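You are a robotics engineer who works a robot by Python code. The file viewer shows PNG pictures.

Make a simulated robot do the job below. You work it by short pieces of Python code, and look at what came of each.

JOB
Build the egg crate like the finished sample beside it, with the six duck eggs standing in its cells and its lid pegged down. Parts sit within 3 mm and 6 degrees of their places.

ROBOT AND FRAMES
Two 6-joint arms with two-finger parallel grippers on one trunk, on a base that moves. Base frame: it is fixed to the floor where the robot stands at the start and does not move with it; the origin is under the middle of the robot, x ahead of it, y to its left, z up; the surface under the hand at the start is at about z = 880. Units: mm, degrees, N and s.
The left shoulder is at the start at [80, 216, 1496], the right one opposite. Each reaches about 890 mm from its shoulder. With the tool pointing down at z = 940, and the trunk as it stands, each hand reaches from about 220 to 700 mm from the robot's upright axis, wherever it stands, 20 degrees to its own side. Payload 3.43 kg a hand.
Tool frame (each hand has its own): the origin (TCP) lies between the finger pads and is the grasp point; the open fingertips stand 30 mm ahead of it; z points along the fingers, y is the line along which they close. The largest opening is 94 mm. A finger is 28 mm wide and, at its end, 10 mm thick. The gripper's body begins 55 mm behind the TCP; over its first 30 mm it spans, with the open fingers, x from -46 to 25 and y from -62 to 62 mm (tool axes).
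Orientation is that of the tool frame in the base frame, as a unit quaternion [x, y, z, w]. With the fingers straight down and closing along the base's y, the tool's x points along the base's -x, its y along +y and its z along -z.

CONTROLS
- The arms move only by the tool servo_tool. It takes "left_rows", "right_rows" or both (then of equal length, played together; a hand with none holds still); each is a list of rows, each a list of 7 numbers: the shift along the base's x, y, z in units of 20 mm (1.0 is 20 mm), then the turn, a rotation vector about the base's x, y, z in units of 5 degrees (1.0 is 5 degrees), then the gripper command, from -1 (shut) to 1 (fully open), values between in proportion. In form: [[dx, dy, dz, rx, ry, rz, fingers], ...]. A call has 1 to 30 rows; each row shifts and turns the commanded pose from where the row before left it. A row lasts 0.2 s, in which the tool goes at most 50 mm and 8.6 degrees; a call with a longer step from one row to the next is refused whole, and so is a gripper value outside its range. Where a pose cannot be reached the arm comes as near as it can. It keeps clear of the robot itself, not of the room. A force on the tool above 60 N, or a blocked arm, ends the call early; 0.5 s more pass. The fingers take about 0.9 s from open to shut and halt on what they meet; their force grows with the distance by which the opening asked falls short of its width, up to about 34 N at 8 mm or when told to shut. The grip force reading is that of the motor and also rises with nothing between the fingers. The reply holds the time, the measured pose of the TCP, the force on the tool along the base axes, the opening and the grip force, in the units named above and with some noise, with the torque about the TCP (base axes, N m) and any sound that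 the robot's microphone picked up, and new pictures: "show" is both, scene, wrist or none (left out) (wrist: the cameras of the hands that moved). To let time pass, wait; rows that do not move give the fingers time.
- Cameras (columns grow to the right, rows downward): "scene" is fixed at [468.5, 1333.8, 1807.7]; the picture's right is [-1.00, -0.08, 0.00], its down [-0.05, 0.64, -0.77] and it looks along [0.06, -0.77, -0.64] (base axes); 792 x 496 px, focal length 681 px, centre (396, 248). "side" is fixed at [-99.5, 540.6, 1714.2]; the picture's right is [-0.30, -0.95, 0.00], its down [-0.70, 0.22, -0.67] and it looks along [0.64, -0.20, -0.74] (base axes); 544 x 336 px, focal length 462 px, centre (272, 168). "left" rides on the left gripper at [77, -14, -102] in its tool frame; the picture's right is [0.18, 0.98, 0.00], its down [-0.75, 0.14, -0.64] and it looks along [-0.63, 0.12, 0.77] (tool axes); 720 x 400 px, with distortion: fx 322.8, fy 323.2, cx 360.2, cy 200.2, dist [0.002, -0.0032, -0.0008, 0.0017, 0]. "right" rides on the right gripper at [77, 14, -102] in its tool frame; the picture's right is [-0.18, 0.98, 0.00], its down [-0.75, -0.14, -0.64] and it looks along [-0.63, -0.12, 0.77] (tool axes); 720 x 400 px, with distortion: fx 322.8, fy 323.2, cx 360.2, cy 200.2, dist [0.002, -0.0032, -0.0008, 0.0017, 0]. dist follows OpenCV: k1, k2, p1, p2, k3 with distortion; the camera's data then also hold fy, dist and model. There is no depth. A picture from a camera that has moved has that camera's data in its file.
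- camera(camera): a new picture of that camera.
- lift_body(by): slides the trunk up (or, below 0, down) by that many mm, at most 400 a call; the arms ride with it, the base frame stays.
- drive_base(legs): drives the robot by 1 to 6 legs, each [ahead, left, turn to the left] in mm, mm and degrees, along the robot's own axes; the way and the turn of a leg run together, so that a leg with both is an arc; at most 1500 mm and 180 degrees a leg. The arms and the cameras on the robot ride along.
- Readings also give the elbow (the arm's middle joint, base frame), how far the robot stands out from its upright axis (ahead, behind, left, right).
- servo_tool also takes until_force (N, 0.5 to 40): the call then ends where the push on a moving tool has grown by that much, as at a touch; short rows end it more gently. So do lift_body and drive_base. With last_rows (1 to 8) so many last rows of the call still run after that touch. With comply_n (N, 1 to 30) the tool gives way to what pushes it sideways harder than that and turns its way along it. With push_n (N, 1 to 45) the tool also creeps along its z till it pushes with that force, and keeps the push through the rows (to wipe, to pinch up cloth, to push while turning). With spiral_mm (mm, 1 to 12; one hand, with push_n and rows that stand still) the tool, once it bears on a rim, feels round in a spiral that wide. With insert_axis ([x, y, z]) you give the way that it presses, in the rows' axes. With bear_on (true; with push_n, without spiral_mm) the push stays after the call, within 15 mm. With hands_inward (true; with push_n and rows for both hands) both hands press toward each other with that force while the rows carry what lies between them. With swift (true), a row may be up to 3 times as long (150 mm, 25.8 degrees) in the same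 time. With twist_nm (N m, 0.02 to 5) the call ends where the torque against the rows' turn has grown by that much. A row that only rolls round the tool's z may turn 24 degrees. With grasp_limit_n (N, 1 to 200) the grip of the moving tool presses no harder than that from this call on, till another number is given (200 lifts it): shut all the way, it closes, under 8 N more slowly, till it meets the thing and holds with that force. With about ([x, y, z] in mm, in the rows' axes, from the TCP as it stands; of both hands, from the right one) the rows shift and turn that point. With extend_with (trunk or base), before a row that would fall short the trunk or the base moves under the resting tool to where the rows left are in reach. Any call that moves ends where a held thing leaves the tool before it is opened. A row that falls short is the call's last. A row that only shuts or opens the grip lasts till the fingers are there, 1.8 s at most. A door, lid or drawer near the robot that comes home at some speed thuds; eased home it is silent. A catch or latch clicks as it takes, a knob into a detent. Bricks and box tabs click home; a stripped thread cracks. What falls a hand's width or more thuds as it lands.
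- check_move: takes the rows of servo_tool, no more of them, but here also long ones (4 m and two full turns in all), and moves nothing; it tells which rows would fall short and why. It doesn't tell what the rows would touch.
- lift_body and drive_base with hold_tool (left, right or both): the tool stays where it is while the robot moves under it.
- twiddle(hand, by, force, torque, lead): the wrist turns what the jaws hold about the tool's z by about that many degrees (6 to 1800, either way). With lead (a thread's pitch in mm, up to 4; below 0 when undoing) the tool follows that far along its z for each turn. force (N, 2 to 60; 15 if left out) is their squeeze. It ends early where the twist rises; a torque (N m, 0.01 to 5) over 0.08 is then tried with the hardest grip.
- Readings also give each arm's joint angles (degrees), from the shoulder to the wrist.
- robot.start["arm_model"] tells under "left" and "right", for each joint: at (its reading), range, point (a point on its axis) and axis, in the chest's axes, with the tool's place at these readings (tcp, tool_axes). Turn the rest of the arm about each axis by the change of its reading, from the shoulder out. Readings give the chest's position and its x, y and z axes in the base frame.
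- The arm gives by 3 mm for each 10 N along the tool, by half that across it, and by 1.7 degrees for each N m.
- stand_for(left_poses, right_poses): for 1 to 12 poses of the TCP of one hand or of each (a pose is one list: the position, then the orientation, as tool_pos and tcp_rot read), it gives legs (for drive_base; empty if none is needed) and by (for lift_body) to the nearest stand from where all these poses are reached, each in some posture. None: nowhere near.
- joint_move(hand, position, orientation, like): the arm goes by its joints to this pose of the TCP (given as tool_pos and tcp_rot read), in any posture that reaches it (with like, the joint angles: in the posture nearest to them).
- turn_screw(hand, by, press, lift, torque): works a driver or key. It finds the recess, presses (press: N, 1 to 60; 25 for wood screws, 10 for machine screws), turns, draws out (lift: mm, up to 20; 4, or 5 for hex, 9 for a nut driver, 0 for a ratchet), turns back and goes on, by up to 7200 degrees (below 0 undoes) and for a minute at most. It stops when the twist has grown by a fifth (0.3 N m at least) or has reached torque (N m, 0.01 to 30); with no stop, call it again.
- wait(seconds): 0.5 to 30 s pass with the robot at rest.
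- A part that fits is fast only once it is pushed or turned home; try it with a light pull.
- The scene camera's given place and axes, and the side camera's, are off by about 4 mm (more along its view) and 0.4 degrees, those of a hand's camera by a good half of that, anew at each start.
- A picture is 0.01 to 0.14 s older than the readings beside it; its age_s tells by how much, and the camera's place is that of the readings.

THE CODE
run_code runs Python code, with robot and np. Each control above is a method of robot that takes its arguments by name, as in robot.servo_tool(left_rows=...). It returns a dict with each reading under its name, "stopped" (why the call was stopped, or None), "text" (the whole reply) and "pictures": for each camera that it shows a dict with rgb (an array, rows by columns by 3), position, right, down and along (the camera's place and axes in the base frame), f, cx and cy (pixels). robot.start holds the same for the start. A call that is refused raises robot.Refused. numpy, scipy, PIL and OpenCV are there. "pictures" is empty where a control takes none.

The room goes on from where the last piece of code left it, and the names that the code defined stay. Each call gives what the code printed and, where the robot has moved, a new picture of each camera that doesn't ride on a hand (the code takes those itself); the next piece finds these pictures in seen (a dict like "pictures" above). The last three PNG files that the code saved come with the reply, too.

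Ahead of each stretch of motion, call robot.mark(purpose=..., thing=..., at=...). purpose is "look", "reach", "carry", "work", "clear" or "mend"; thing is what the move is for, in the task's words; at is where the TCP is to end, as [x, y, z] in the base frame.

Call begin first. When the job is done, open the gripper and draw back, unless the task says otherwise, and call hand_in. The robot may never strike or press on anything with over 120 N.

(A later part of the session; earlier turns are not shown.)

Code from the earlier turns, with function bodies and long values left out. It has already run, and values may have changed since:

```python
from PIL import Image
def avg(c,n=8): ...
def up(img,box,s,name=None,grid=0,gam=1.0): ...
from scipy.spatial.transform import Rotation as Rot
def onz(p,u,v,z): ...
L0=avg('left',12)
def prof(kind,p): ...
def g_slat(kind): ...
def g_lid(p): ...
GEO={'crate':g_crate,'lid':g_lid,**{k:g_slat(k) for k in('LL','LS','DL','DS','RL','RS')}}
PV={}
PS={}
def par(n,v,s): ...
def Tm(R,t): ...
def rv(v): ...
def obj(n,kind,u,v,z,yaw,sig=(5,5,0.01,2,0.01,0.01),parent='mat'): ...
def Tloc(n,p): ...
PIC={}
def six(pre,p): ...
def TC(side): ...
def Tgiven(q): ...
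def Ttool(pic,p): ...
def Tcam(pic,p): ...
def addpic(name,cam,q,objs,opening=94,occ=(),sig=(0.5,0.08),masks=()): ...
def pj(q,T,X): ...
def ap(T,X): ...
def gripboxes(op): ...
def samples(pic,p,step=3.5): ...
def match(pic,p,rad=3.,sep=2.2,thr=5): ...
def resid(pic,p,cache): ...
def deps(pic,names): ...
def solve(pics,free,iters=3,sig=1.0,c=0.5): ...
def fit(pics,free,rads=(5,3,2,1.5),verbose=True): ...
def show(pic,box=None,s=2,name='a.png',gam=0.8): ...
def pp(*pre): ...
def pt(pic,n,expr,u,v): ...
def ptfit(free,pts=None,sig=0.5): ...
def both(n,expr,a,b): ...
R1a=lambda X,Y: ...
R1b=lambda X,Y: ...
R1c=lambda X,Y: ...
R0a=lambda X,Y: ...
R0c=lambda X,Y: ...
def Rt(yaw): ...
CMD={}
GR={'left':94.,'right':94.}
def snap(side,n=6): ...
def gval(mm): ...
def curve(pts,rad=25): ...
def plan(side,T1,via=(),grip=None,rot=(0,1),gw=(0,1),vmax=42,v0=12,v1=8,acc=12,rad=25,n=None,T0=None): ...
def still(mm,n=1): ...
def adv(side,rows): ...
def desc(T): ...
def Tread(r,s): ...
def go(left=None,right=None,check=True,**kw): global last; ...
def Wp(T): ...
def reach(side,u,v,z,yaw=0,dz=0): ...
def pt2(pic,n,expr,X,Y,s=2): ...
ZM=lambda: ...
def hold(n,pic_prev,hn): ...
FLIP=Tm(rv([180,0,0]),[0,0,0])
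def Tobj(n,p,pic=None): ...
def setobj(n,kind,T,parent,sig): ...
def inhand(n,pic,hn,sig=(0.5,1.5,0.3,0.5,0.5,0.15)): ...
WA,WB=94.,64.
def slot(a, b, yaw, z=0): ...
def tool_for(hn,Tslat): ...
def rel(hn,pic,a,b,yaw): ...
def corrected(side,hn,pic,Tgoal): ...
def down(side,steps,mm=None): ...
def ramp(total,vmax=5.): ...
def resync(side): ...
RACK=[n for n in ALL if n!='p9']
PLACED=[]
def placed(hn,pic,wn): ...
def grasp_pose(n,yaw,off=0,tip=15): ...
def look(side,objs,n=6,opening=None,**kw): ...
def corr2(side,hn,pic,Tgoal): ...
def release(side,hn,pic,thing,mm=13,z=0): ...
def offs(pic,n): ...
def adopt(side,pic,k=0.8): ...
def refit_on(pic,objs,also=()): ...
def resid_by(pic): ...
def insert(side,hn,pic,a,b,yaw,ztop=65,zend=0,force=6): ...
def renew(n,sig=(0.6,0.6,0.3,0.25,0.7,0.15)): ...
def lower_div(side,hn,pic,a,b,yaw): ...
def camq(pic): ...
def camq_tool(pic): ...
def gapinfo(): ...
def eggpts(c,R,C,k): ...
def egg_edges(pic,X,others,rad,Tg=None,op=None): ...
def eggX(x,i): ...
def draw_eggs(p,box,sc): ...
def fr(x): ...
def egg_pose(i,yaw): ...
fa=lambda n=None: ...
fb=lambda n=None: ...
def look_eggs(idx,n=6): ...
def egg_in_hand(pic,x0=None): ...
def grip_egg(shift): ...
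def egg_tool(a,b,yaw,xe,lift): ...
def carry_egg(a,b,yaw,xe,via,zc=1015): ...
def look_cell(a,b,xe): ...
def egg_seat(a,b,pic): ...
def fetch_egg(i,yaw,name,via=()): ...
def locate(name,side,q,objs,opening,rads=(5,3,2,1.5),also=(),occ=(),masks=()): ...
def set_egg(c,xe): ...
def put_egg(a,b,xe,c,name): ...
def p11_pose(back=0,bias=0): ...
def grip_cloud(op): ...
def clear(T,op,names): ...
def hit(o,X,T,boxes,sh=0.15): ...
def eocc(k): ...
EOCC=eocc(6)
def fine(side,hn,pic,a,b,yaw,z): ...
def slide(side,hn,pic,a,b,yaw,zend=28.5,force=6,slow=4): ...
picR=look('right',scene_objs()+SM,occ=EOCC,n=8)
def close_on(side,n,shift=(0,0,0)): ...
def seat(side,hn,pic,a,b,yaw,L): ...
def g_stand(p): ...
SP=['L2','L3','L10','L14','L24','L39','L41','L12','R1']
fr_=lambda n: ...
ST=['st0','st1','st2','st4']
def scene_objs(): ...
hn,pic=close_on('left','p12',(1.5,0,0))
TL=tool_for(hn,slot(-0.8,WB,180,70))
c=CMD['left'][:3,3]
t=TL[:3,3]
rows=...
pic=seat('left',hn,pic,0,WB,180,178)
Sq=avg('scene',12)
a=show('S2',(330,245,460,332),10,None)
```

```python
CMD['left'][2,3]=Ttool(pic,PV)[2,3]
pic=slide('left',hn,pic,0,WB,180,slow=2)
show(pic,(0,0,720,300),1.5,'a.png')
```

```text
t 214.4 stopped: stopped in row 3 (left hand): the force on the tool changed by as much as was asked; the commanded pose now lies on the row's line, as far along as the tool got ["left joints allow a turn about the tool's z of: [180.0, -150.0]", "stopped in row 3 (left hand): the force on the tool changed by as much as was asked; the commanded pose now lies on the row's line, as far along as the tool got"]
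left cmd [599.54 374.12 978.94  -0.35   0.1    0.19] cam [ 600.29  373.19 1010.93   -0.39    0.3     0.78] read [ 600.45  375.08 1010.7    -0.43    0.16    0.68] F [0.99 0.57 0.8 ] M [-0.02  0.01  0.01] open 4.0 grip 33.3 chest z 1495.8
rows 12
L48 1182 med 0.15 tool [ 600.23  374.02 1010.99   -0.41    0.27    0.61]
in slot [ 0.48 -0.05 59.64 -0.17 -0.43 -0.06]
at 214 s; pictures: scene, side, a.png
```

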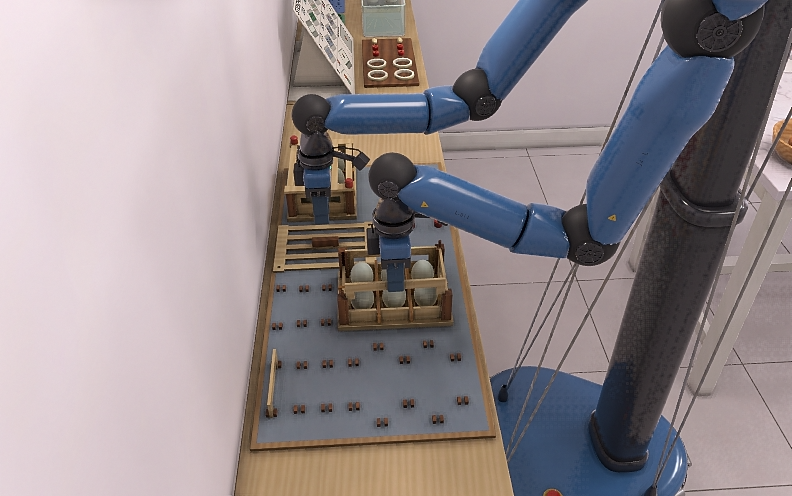

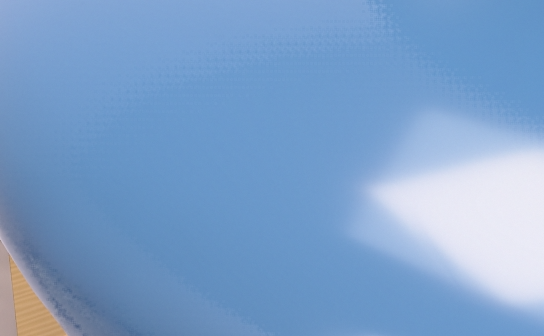

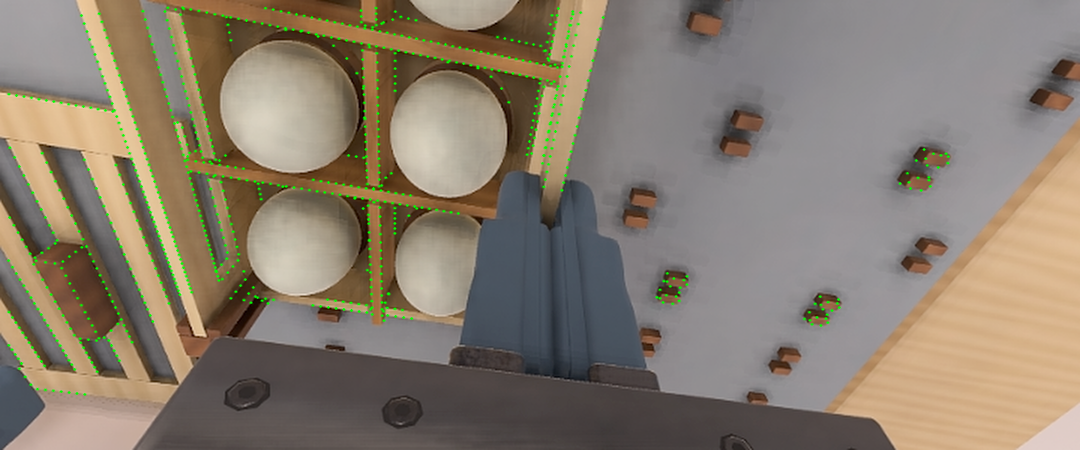

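```python
robot.mark(purpose='mend',thing='second long rail of the crate',at=Wp(tool_for(hn,slot(0,WB,180,28.5))))
CMD['left'][2,3]=Ttool(pic,PV)[2,3]
r=go(left=down('left',[0.8,0.7])+still(0,5),check=False)
print([ (k,v) for k,v in r.items() if 'mean' in k])
pic=look('left',scene_objs()+[hn],occ=EOCC); print(rel(hn,pic,0,WB,180))
Sq=avg('scene',12); PIC['S2']['q']=Sq; addpic('S2','scene',Sq,['crate','tmp']+PLACED,occ=EOCC,masks=[(386,200,408,292)])
PS['tmp.ry']=3; fit(['S2'],lambda n:n.startswith('tmp.'),rads=(2,1.5)); pp('tmp')
up(Sq['rgb'],(330,265,460,320),11,'b.png',0,0.7)
up(PIC['L38']['q']['rgb'],(85,0,255,140),8,'a.png',0,0.6)
```

```text
t 215.8 stopped: None ["left joints allow a turn about the tool's z of: [180.0, -150.0]"]
left cmd [ 599.54  374.12 1009.49   -0.35    0.1     0.19] cam [ 601.01  373.24 1011.3    -0.52    0.21    0.48] read [ 600.43  374.99 1010.6    -0.32    0.16    0.56] F [3.28 1.05 3.5 ] M [0.02 0.13 0.02] open 4.0 grip 34.3 chest z 1495.8
[('left_mean force', [2.11, 0.54, 3.28]), ('right_mean force', [0.15, 0.18, 0.17])]
L49 1177 med 0.15 tool [ 600.32  373.9  1010.84   -0.46    0.26    0.38]
[ 0.19  0.07 59.5  -0.16 -0.19 -0.11]
S2 233 med|r| 0.36; 
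tmp u=-0.10(0.59) v=64.13(0.20) z=60.06(0.65) yaw=179.97(0.10) ry=-0.88(0.74)
at 216 s; pictures: scene, side, b.png, a.png
```

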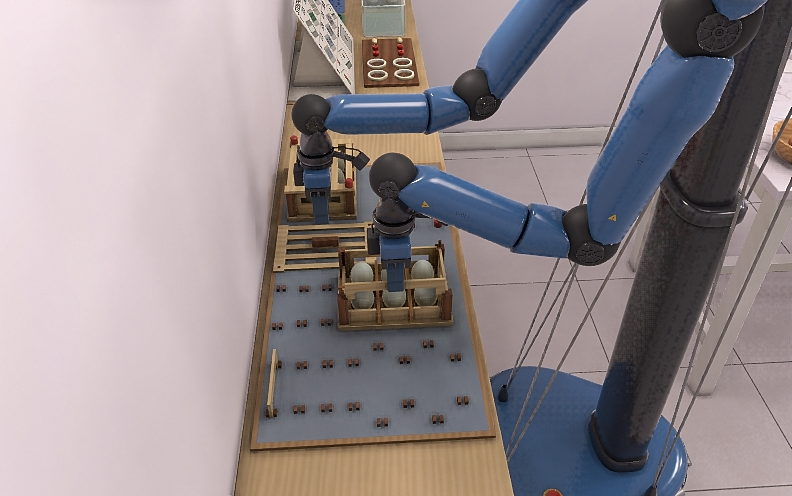

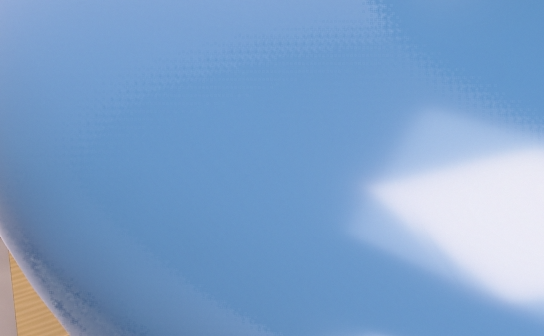

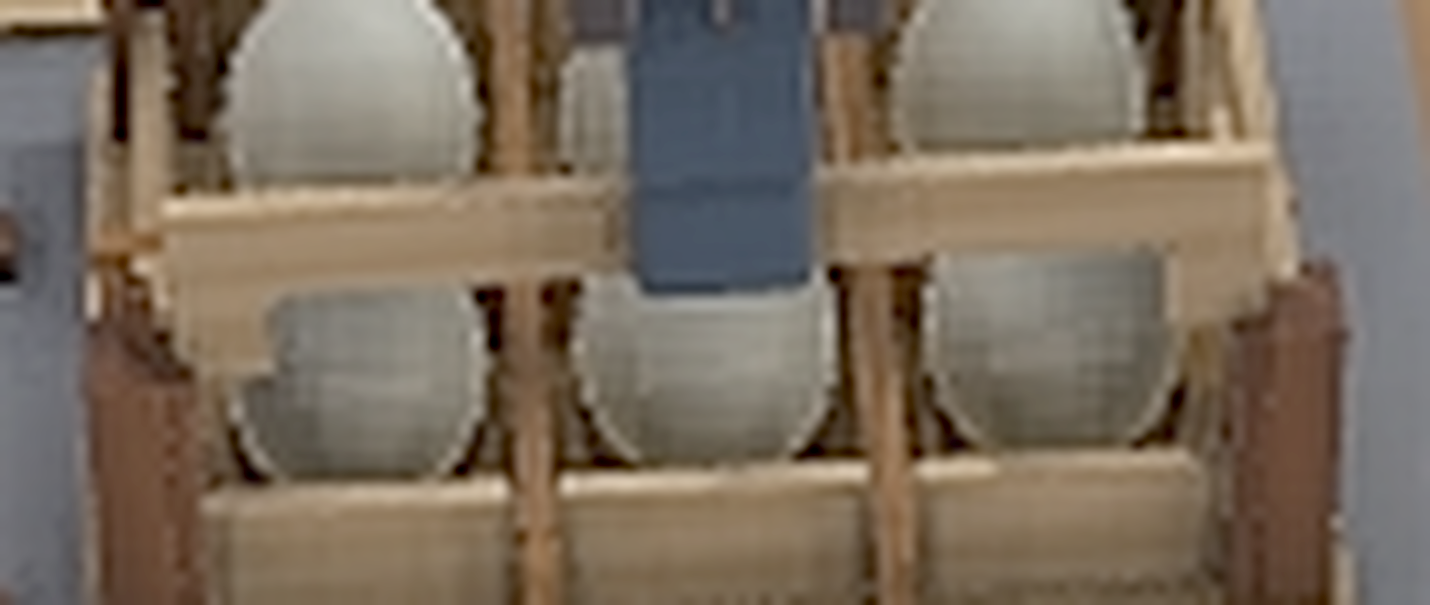

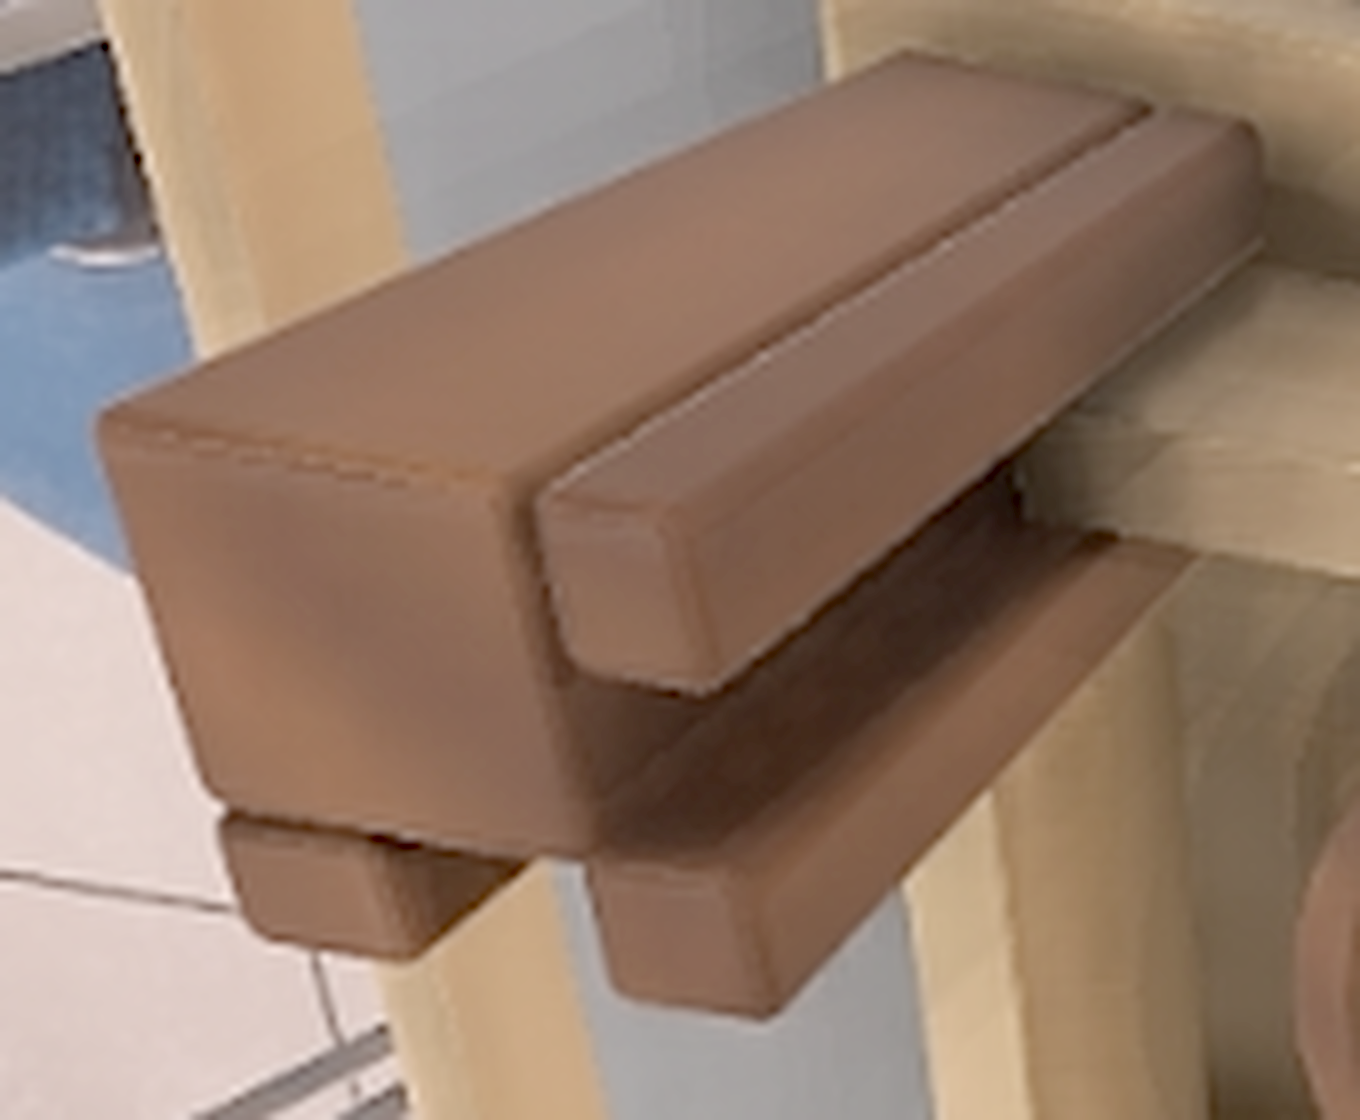

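```python
T=CMD['left'].copy(); T[0,3]+=1.2; T[2,3]+=0.5
rows=plan('left',T,n=1)+down('left',[1.5,1.5,2.5]+ramp(20.0,4)+[2.2,1.3,0.8,0.6,0.5])
r=go(left=rows,until_force=6,check=False); print(len(rows))
if r['stopped']: resync('left')
pic=look('left',scene_objs()+[hn],occ=EOCC); print('in slot',rel(hn,pic,0,WB,180))
Sq=avg('scene',12); up(Sq['rgb'],(330,265,460,332),11,'b.png',0,0.7)
```

```text
t 218.8 stopped: None ["left joints allow a turn about the tool's z of: [180.0, -150.0]"]
left cmd [600.74 374.12 979.09  -0.35   0.1    0.19] cam [601.15 374.02 979.42  -0.49   0.23   0.4 ] read [601.69 374.61 980.5   -0.43   0.03   0.34] F [ 0.17  1.19 -0.3 ] M [ 0.02 -0.02  0.  ] open 4.0 grip 34.3 chest z 1495.8
14
L50 1002 med 0.15 tool [601.21 374.51 980.07  -0.48   0.15   0.24]
in slot [-0.83 -0.45 28.73 -0.05 -0.05 -0.13]
at 219 s; pictures: scene, side, b.png
```

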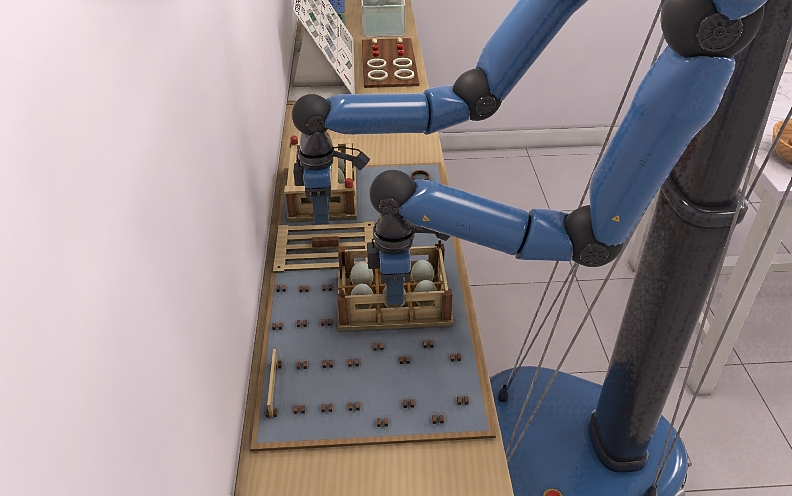

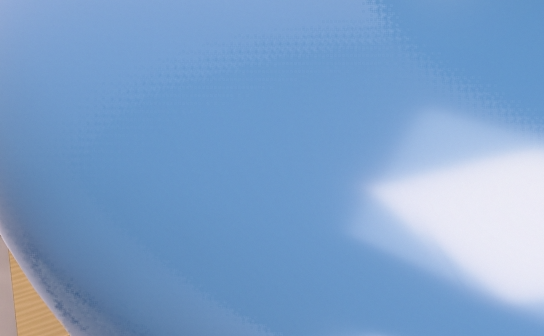

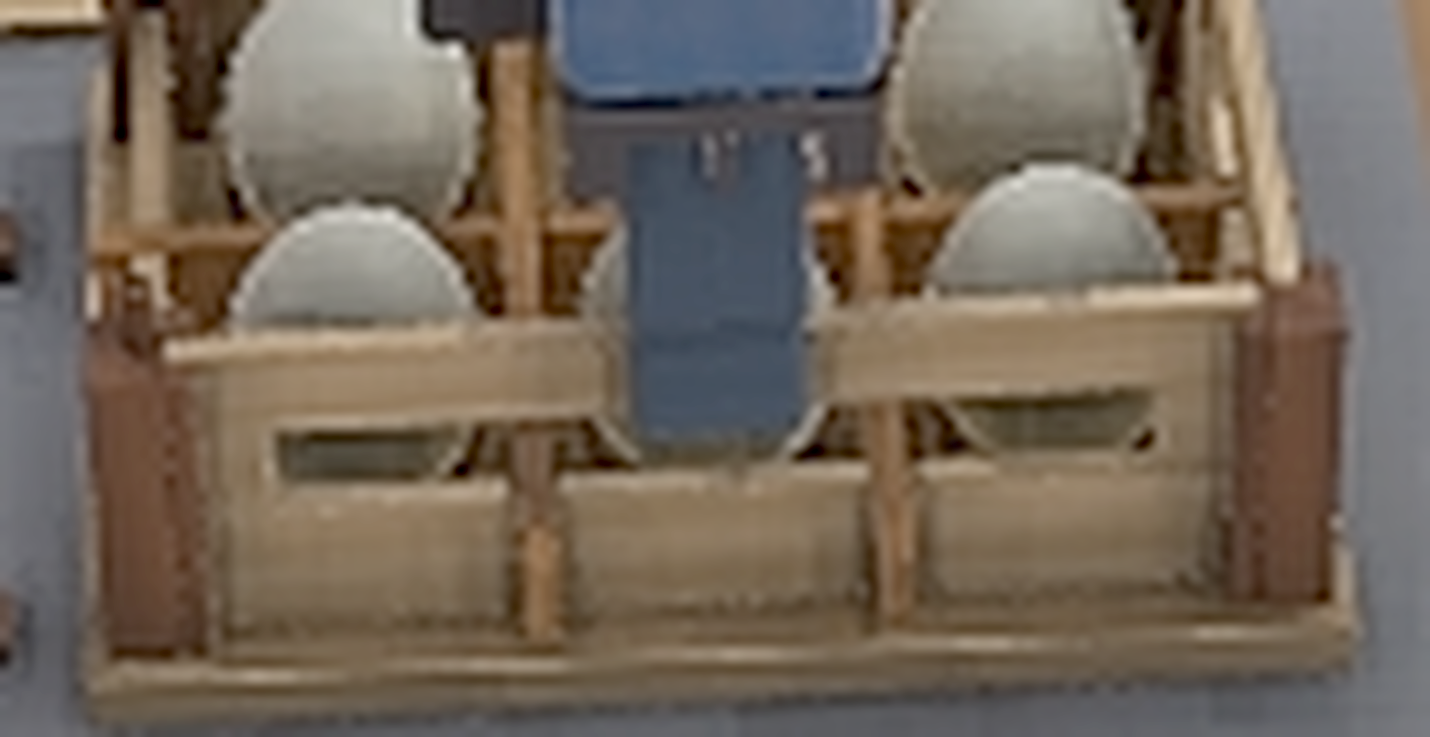

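```python
release('left',hn,pic,'second long rail of the crate',mm=12,z=28.5); adopt('left',pic,0.7)
addpic('L0','left',L0,[]); q0=camq('L0')
for X,Y in[(300,487),(450,490),(790,512)]: print('skirting foot',onz(q0,600+X/7,100+Y/7,0))
for zz_ in(80,100):
    print(zz_,'top front',onz(q0,600+400/7,100+572/7,zz_),'top back',onz(q0,600+400/7,100+600/7,zz_))
q=camq('L20')
for X,Y in[(1192,5),(915,492)]: print('bench back',onz(q,X/2,Y/2,880))
q=camq('R42')
for X,Y in[(1435,338),(700,443)]: print('bench back',onz(q,X/2,Y/2,880))
def lean_pose(n,phi,back=0,tip=22):
    T=Tobj(n,PV); R=T[:3,:3]@rv([-phi,0,0])@Rt(180); F=ap(T,np.array([[0,(tip-4)*np.tan(np.radians(phi)),tip]]))[0]; return Tm(R,F-R[:,2]*(30+back))
TL=lean_pose('p1',5); print(desc(TL), ap(TL,grip_cloud(16))[:,0].max()); c=CMD['left'][:3,3]
rows=plan('left',TL,via=[(c[0],c[1],1018),(680,480,1020),lean_pose('p1',5,55)[:3,3]],grip=17,gw=(0.2,0.6),rot=(0.12,0.8),rad=[20,50,25],v0=8,v1=4,acc=9); print(len(rows))
print(robot.check_move(left_rows=rows)['text'])
```

```text
t 219.6 stopped: None ["left joints allow a turn about the tool's z of: [180.0, -150.0]"]
left cmd [600.74 374.12 979.09  -0.35   0.1    0.19] cam [601.96 374.36 979.74  -0.51   0.21   0.38] read [602.21 374.73 980.7   -0.43   0.14   0.33] F [-0.03 -0.2   0.1 ] M [0.   0.01 0.02] open 11.7 grip 0.1 chest z 1495.8
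skirting foot [ 857.75 1396.8     0.  ]
skirting foot [ 855.69 1485.8     0.  ]
skirting foot [ 861.39 1697.      0.  ]
80 top front [ 860.27 1400.72   80.  ] top back [ 879.29 1413.1    80.  ]
100 top front [ 846.63 1377.35  100.  ] top back [ 865.27 1389.49  100.  ]
bench back [863.07 387.62 880.  ]
bench back [861.3  234.86 880.  ]
bench back [859.9  411.43 880.  ]
bench back [859.8  105.03 880.  ]
[811.04 512.54 940.56 -90.26  -0.02  -5.  ] 857.1673678221593
18
every row is in reach
at 220 s; pictures: scene, side
```

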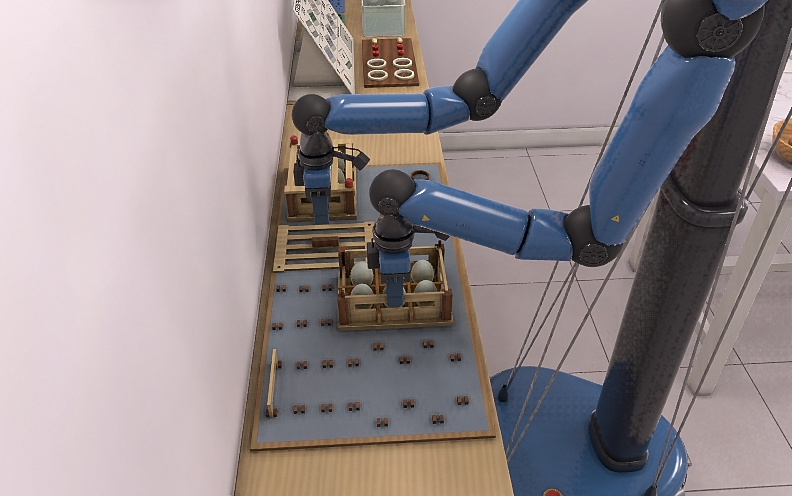

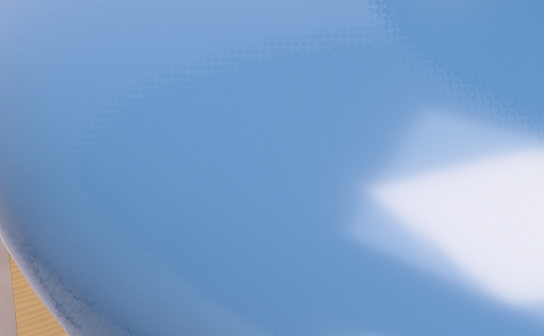

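```python
robot.mark(purpose='reach',thing='far end rail of the crate',at=Wp(TL))
go(left=rows,check=False)
pic=look('left',scene_objs(),occ=EOCC,n=8); resid_by(pic)
D=np.linalg.inv(TL)@Ttool(pic,PV); print(D[:3,3],Rot.from_matrix(D[:3,:3]).as_rotvec(degrees=True),'to go',TL[:3,3]-Ttool(pic,PV)[:3,3])
show(pic,(0,0,720,300),1.5,'a.png')
```

```text
t 223.7 stopped: None ["left joints allow a turn about the tool's z of: [70.0, -260.0]"]
left cmd [811.04 512.54 940.56 -90.26  -0.02  -5.  ] cam [810.69 511.95 940.52 -90.41   0.03  -4.98] read [811.59 512.94 940.8  -90.28   0.05  -4.96] F [0.73 0.2  0.1 ] M [ 0.02 -0.01 -0.03] open 16.8 grip 0.1 chest z 1495.8
L51 216 med 0.17 tool [810.58 511.55 940.33 -90.4   -0.01  -4.96]
{'crate': (13, 0.3), 'p1': (136, 0.14), 'w4bb': (8, 0.38), 'w2b': (13, 0.16), 'st4': (46, 0.28)}
[-1.   -0.48  0.19] [0.04 0.01 0.13] to go [0.46 1.   0.23]
at 224 s; pictures: scene, side, a.png
```

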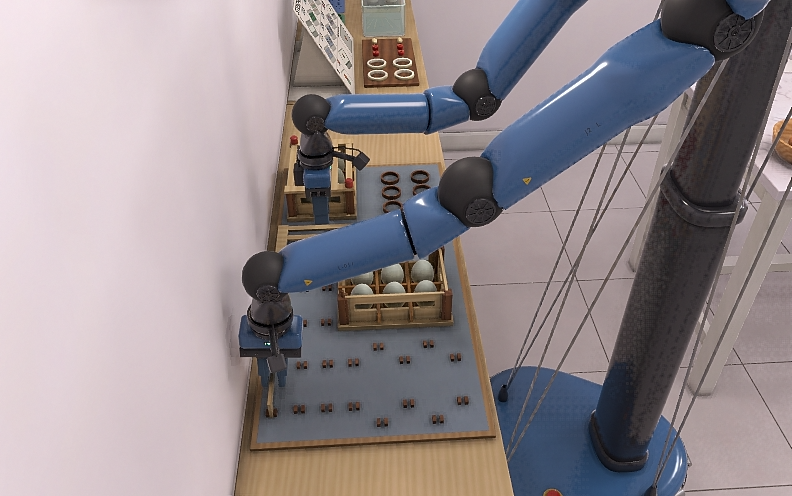

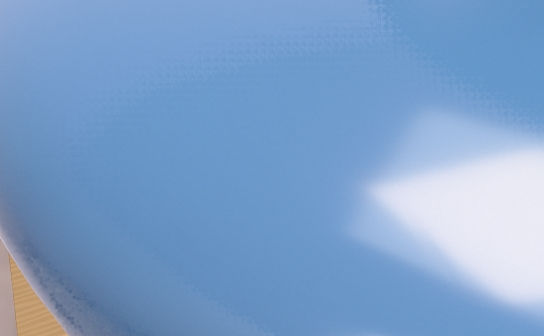

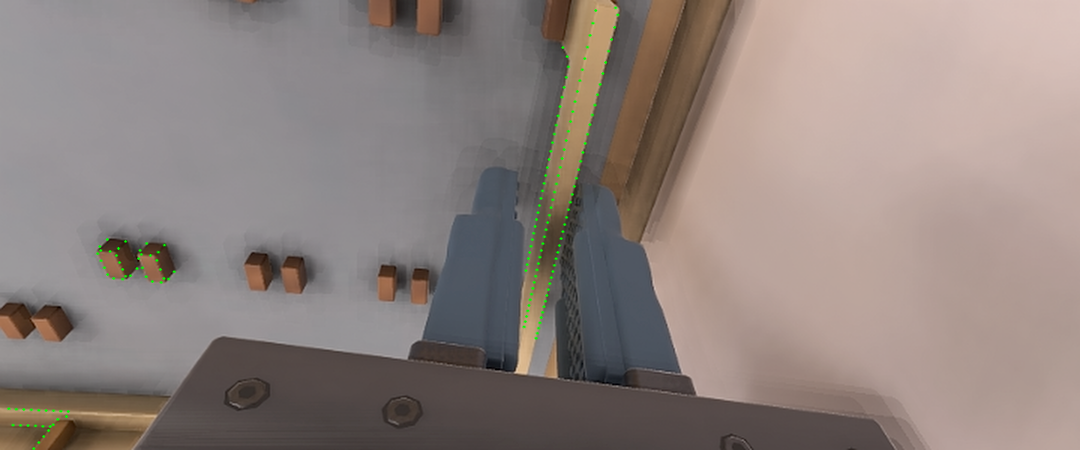

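```python
import inspect
print(desc(CMD['left']),desc(CMD['right']),GR)
print(RACK,PLACED)
print(list(GEO.keys()))
```

```text
[811.04 512.54 940.56 -90.26  -0.02  -5.  ] [733.94 141.03 995.    -0.18   0.    -0.  ] {'left': 17.0, 'right': 26.0}
['crate', 'p1', 'lid'] ['w9b', 'w4bb', 'w3bb', 'w10bb', 'w6bbb', 'w2b', 'w7b', 'w11', 'w5', 'w12']
['crate', 'lid', 'LL', 'LS', 'DL', 'DS', 'RL', 'RS', 'ST']
at 224 s; pictures: none, as the robot has not moved
```

```python
print(pic,picR)
show(pic,None,2,'a.png'); show(picR,None,2,'b.png')
print(desc(Ttool(pic,PV)),desc(Tobj('p1',PV)))
print(np.linalg.inv(Ttool(pic,PV)@FLIP)@Tobj('p1',PV))
print(FLIP)
print([k for k in PV if '.' not in k]); print({k:round(PV[k],2) for k in PV if '.' not in k})
s,b=GEO['lid'](PV); print(np.array(s).shape,b)
s,b=GEO['crate'](PV); print(np.array(s).shape,b)
s,b=GEO['RS'](PV); print(np.array(s).shape,b)
```

```text
L51 R42
[810.58 511.55 940.33 -90.4   -0.01  -4.96] [815.23 512.52 888.67 -90.26   0.82 180.  ]
[[  1.    -0.     0.     0.99]
 [  0.     1.    -0.09  -0.16]
 [ -0.     0.09   1.   -51.87]
 [  0.     0.     0.     1.  ]]
[[ 1.  0.  0.  0.]
 [ 0. -1. -0.  0.]
 [ 0.  0. -1.  0.]
 [ 0.  0.  0.  1.]]
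['zmat', 'La', 'Lb', 'tb', 'A', 'B', 'H', 'core', 'g', 'gd', 'P', 'rh', 'ro', 'ri', 'h', 'nw', 'nd', 't', 'Ll', 'Ls', 'Dl', 'Ds', 'Pn', 'Dln', 'Dsn', 'hr', 'rgap', 'leg', 'lLa', 'lLb', 'lt', 'le', 'lha', 'lhb', 'lhr', 'lp', 'lw', 'ha', 'hb', 'hh', 'sg', 'sw', 'sl', 'sh']
{'zmat': np.float64(888.67), 'La': np.float64(213.79), 'Lb': np.float64(153.98), 'tb': np.float64(11.96), 'A': np.float64(90.71), 'B': np.float64(60.76), 'H': np.float64(64.84), 'core': np.float64(11.89), 'g': np.float64(6.45), 'gd': np.float64(5.56), 'P': np.float64(59.89), 'rh': np.float64(10.48), 'ro': np.float64(22.43), 'ri': np.float64(18.96), 'h': np.float64(28.5), 'nw': np.float64(6.37), 'nd': np.float64(14.51), 't': np.float64(4.87), 'Ll': np.float64(177.94), 'Ls': np.float64(118.02), 'Dl': np.float64(207.52), 'Ds': np.float64(147.59), 'Pn': np.float64(59.99), 'Dln': np.float64(93.98), 'Dsn': np.float64(63.98), 'hr': np.float64(36.55), 'rgap': np.float64(18.99), 'leg': np.float64(15.8), 'lLa': np.float64(210.01), 'lLb': np.float64(149.77), 'lt': np.float64(6.4), 'le': np.float64(23.99), 'lha': np.float64(94.04), 'lhb': np.float64(63.96), 'lhr': np.float64(3.6), 'lp': np.float64(32.03), 'lw': np.float64(13.81), 'ha': np.float64(54.51), 'hb': np.float64(12.98), 'hh': np.float64(17.76), 'sg': np.float64(6.48), 'sw': np.float64(5.53), 'sl': np.float64(11.68), 'sh': np.float64(8.45)}
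(48, 2, 3) [(np.float64(-105.00681091288789), np.float64(-81.01237000337215), np.float64(-74.88440281316717), np.float64(74.88440281316717), 0, np.float64(6.4022698008345404)), (np.float64(81.01237000337215), np.float64(105.00681091288789), np.float64(-74.88440281316717), np.float64(74.88440281316717), 0, np.float64(6.4022698008345404)), (np.float64(-81.01237000337215), np.float64(81.01237000337215), np.float64(-70.96228357606253), np.float64(-57.15003544915698), 0, np.float64(6.4022698008345404)), (np.float64(-81.01237000337215), np.float64(81.01237000337215), np.float64(-38.93420381975765), np.float64(-25.121955692852104), 0, np.float64(6.4022698008345404)), (np.float64(-81.01237000337215), np.float64(81.01237000337215), np.float64(-6.906124063452774), np.float64(6.906124063452774), 0, np.float64(6.4022698008345404)), (np.float64(-81.01237000337215), np.float64(81.01237000337215), np.float64(25.121955692852104), np.float64(38.93420381975765), 0, np.float64(6.4022698008345404)), (np.float64(-81.01237000337215), np.float64(81.01237000337215), np.float64(57.15003544915698), np.float64(70.96228357606253), 0, np.float64(6.4022698008345404)), (np.float64(-27.25646182775682), np.float64(27.25646182775682), np.float64(-6.488089854594387), np.float64(6.488089854594387), np.float64(5.4022698008345404), np.float64(24.159682544401626))]
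(376, 2, 3) [(np.float64(-106.89544956910521), np.float64(106.89544956910521), np.float64(-76.98767977768388), np.float64(76.98767977768388), np.float64(-11.957250898909205), 0), (np.float64(-102.6072509151317), np.float64(-90.71349401730166), np.float64(-72.6496917358173), np.float64(-60.75593483798725), -1, np.float64(64.83871322565588)), (np.float64(-91.21349401730166), np.float64(-85.15003871712247), np.float64(-72.6496917358173), np.float64(-67.20736667726547), -1, np.float64(64.83871322565588)), (np.float64(-90.71349401730166), np.float64(-85.15003871712247), np.float64(-60.75593483798725), np.float64(-55.19247953780806), -1, np.float64(64.83871322565588)), (np.float64(-102.6072509151317), np.float64(-97.16492585657988), np.float64(-61.25593483798725), np.float64(-55.19247953780806), -1, np.float64(64.83871322565588)), (np.float64(-100.66037246621669), np.float64(-92.66037246621669), np.float64(-70.70281328690227), np.float64(-62.70281328690227), np.float64(63.83871322565588), np.float64(79.83871322565588)), (np.float64(-102.6072509151317), np.float64(-90.71349401730166), np.float64(60.75593483798725), np.float64(72.6496917358173), -1, np.float64(64.83871322565588)), (np.float64(-91.21349401730166), np.float64(-85.15003871712247), np.float64(67.20736667726547), np.float64(72.6496917358173), -1, np.float64(64.83871322565588)), (np.float64(-90.71349401730166), np.float64(-85.15003871712247), np.float64(55.19247953780806), np.float64(60.75593483798725), -1, np.float64(64.83871322565588)), (np.float64(-102.6072509151317), np.float64(-97.16492585657988), np.float64(55.19247953780806), np.float64(61.25593483798725), -1, np.float64(64.83871322565588)), (np.float64(90.71349401730166), np.float64(102.6072509151317), np.float64(-72.6496917358173), np.float64(-60.75593483798725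), -1, np.float64(64.83871322565588)), (np.float64(85.15003871712247), np.float64(91.21349401730166), np.float64(-72.6496917358173), np.float64(-67.20736667726547), -1, np.float64(64.83871322565588)), (np.float64(85.15003871712247), np.float64(90.71349401730166), np.float64(-60.75593483798725), np.float64(-55.19247953780806), -1, np.float64(64.83871322565588)), (np.float64(97.16492585657988), np.float64(102.6072509151317), np.float64(-61.25593483798725), np.float64(-55.19247953780806), -1, np.float64(64.83871322565588)), (np.float64(90.71349401730166), np.float64(102.6072509151317), np.float64(60.75593483798725), np.float64(72.6496917358173), -1, np.float64(64.83871322565588)), (np.float64(85.15003871712247), np.float64(91.21349401730166), np.float64(67.20736667726547), np.float64(72.6496917358173), -1, np.float64(64.83871322565588)), (np.float64(85.15003871712247), np.float64(90.71349401730166), np.float64(55.19247953780806), np.float64(60.75593483798725), -1, np.float64(64.83871322565588)), (np.float64(97.16492585657988), np.float64(102.6072509151317), np.float64(55.19247953780806), np.float64(61.25593483798725), -1, np.float64(64.83871322565588)), (np.float64(92.66037246621669), np.float64(100.66037246621669), np.float64(62.70281328690227), np.float64(70.70281328690227), np.float64(63.83871322565588), np.float64(79.83871322565588))]
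(24, 2, 3) [(np.float64(-59.00834465379363), np.float64(-43.20826137988773), np.float64(-2.434188489845876), np.float64(2.434188489845876), 0, np.float64(36.550465301531695)), (np.float64(-43.60826137988773), np.float64(43.60826137988773), np.float64(-2.434188489845876), np.float64(2.434188489845876), np.float64(18.99421125694054), np.float64(36.550465301531695)), (np.float64(43.20826137988773), np.float64(59.00834465379363), np.float64(-2.434188489845876), np.float64(2.434188489845876), 0, np.float64(36.550465301531695))]
at 224 s; pictures: a.png, b.png
```

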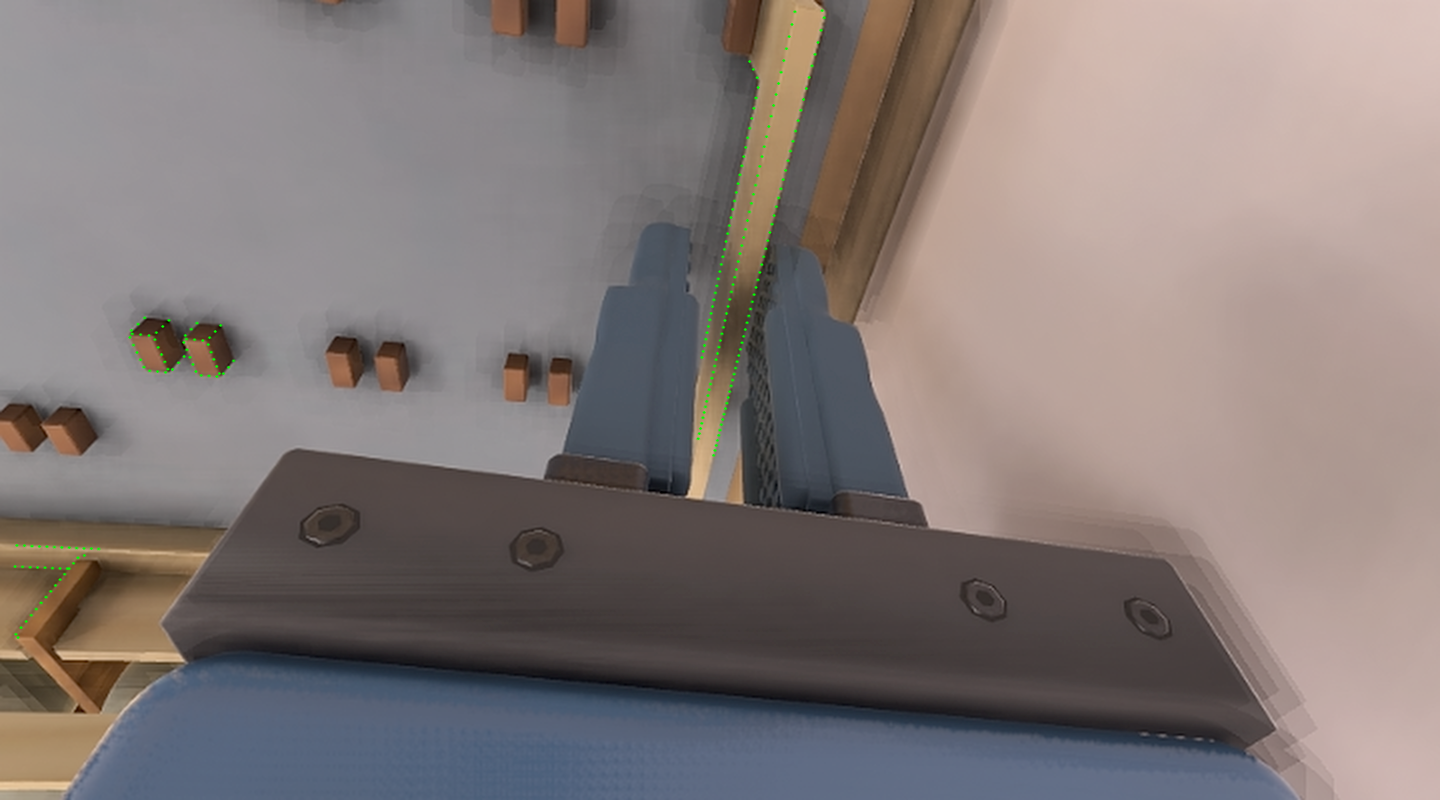

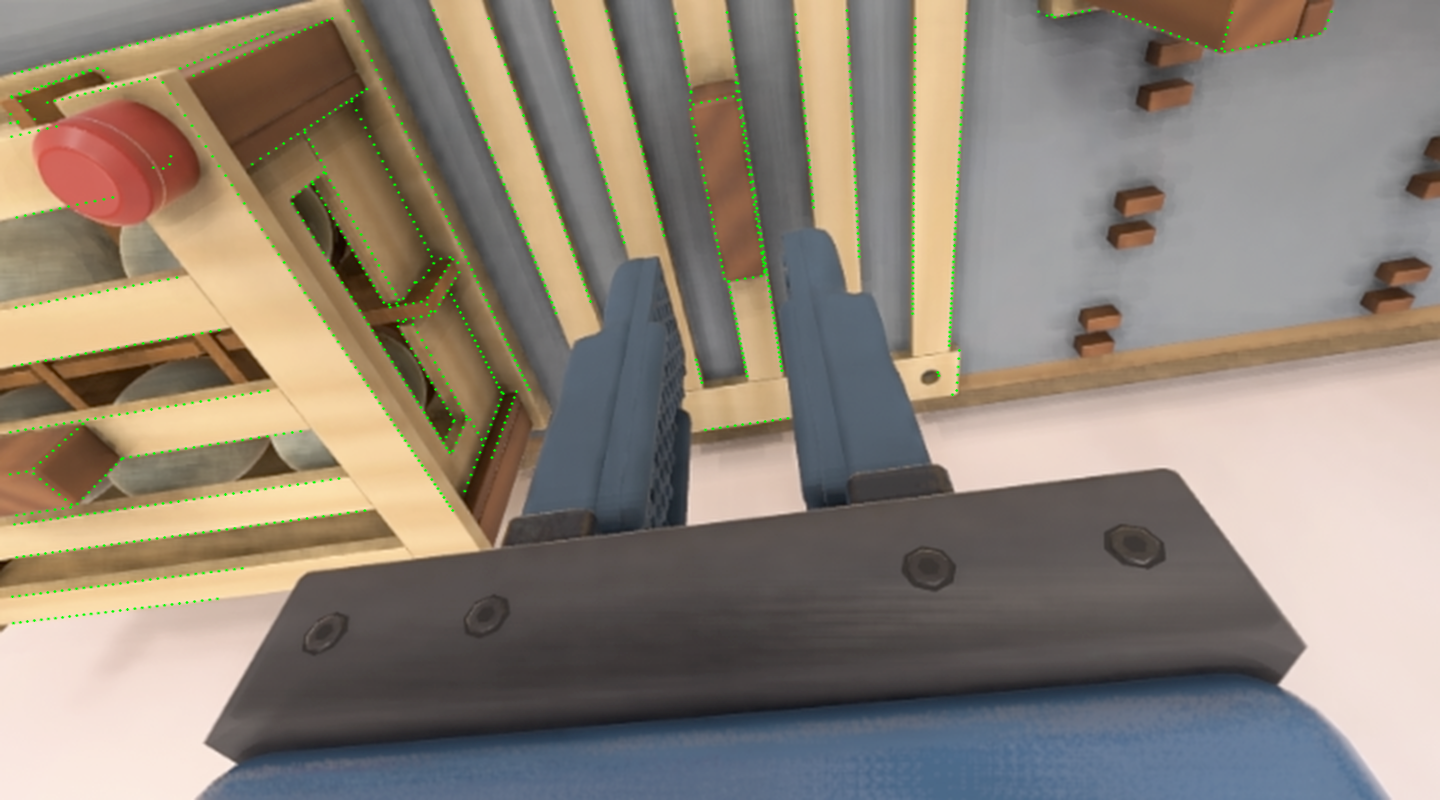

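```python
robot.mark(purpose='reach',thing='last end rail',at=Wp(CMD['left']))
Tin=np.linalg.inv(Ttool(pic,PV)@FLIP)@Tobj('p1',PV)
r=go(left=still(0),check=False)
print(r['left_opening'],r['stopped'])
obj('h1','RS',Tin[0,3],0,Tin[2,3],0,sig=(0.6,0.15,0.3,0.12,0.2,0.15),parent='tool')
print({k:(round(float(PV[k]),2),PS[k] if 'PS' in globals() else None) for k in PV if k.startswith('h1.') or k.startswith('h11.')})
RACK.remove('p1')
pic=look('left',scene_objs()+['h1'],opening=5,occ=EOCC)
print(pic,desc(Ttool(pic,PV))); pp('h1'); resid_by(pic)
show(pic,None,2,'a.png')
```

```text
t 224.4 stopped: None ["left joints allow a turn about the tool's z of: [70.0, -260.0]"]
left cmd [811.04 512.54 940.56 -90.26  -0.02  -5.  ] cam [810.67 511.97 940.36 -90.37   0.01  -5.04] read [811.6  513.04 940.6  -90.29  -0.04  -5.04] F [ 0.89 -0.13  0.5 ] M [ 0.01 -0.05  0.01] open 3.7 grip 33.8 chest z 1495.6
3.7 None
{'h11.u': (7.05, 0.5), 'h11.v': (0.09, 0.2), 'h11.z': (-51.68, 0.3), 'h11.yaw': (180.08, 0.15), 'h11.rx': (0.17, 0.3), 'h11.ry': (0.03, 0.3), 'h1.u': (0.99, 0.6), 'h1.v': (0.0, 0.15), 'h1.z': (-51.87, 0.3), 'h1.yaw': (0.0, 0.12), 'h1.rx': (0.0, 0.2), 'h1.ry': (0.0, 0.15)}
L52 139 med 0.21 tool [811.26 512.18 940.84 -90.37   0.01  -5.04]
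L52 [811.26 512.18 940.84 -90.37   0.01  -5.04]
h1 u=0.99(0.00) v=0.00(0.00) z=-51.87(0.00) yaw=0.00(0.00) rx=0.00(0.00) ry=0.00(0.00)
{'crate': (12, 0.22), 'w4bb': (8, 0.63), 'w2b': (13, 0.12), 'st4': (46, 0.25), 'h1': (60, 0.14)}
at 224 s; pictures: scene, side, a.png
```

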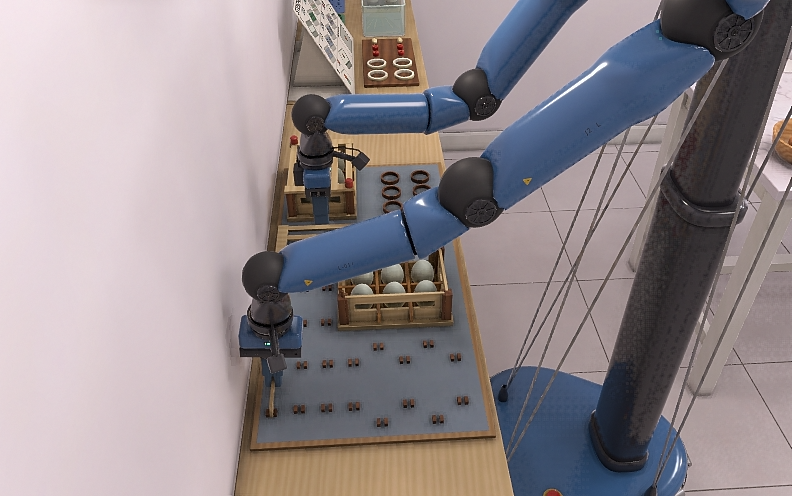

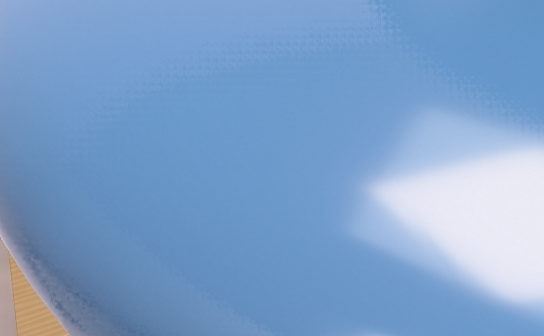

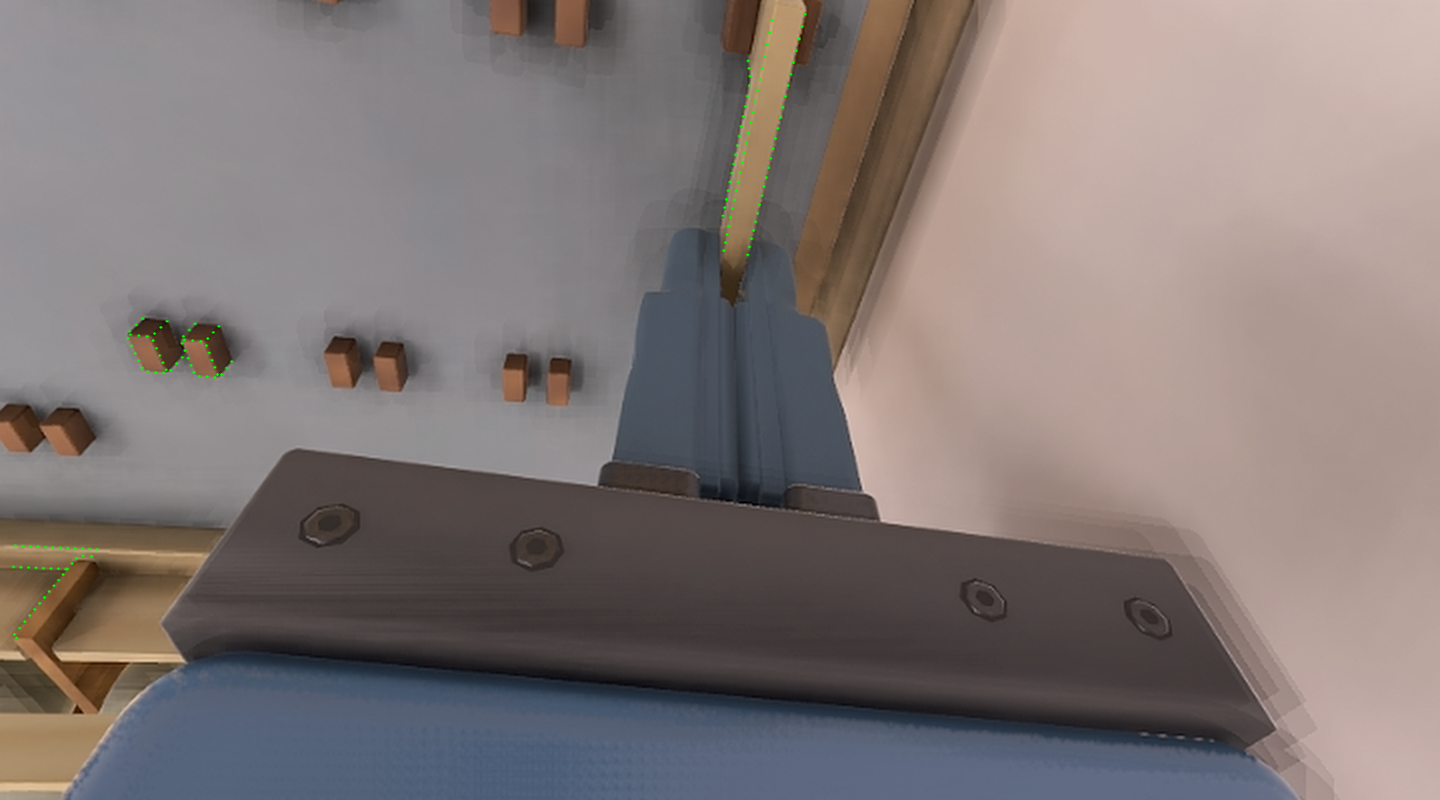

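```python
hn='h1'
T=tool_for(hn,slot(WA,-0.4,90,70)); print(desc(T))
C=CMD['left']; A=C[:3,3]-C[:3,2]*45
t=T[:3,3]
via=[A,[775,400,1040],[740,t[1],1042],[t[0]+1,t[1],1041]]
rows=plan('left',T,via=via,rot=(0.15,0.55),v1=5,rad=20)
print(len(rows))
robot.mark(purpose='carry',thing='last end rail',at=Wp(T))
r=go(left=rows)
pic=look('left',scene_objs()+[hn],occ=EOCC,opening=5,also=(hn,)); pp(hn); resid_by(pic)
print(rel(hn,pic,WA,0,90)); show(pic,None,2,'a.png')
```

```text
[ 694.16  308.25 1022.5   -90.36    0.      0.  ]
11
t 227.2 stopped: None ["left joints allow a turn about the tool's z of: [100.0, -240.0]"]
left cmd [ 694.16  308.25 1022.5   -90.36    0.      0.  ] cam [ 692.49  308.59 1022.61  -90.37    0.16   -0.14] read [ 693.97  309.83 1022.    -90.46    0.16   -0.01] F [-0.55 -0.33 -0.8 ] M [-0.01 -0.01 -0.02] open 3.7 grip 34.4 chest z 1495.6
L53 987 med 0.19 tool [ 692.49  308.02 1022.35  -90.34    0.14   -0.09]
h1 u=0.98(0.47) v=-0.02(0.10) z=-51.86(0.29) yaw=-0.02(0.10) rx=0.04(0.15) ry=-0.00(0.15)
{'crate': (55, 0.21), 'lid': (53, 0.15), 'w9b': (90, 0.15), 'w3bb': (39, 0.13), 'w10bb': (37, 0.31), 'w6bbb': (192, 0.17), 'w2b': (106, 0.26), 'w7b': (81, 0.19), 'w11': (63, 0.3), 'w5': (200, 0.17), 'h1': (71, 0.2)}
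[-0.52  1.57 69.86 -0.05 -0.14  0.  ]
at 227 s; pictures: scene, side, a.png
```

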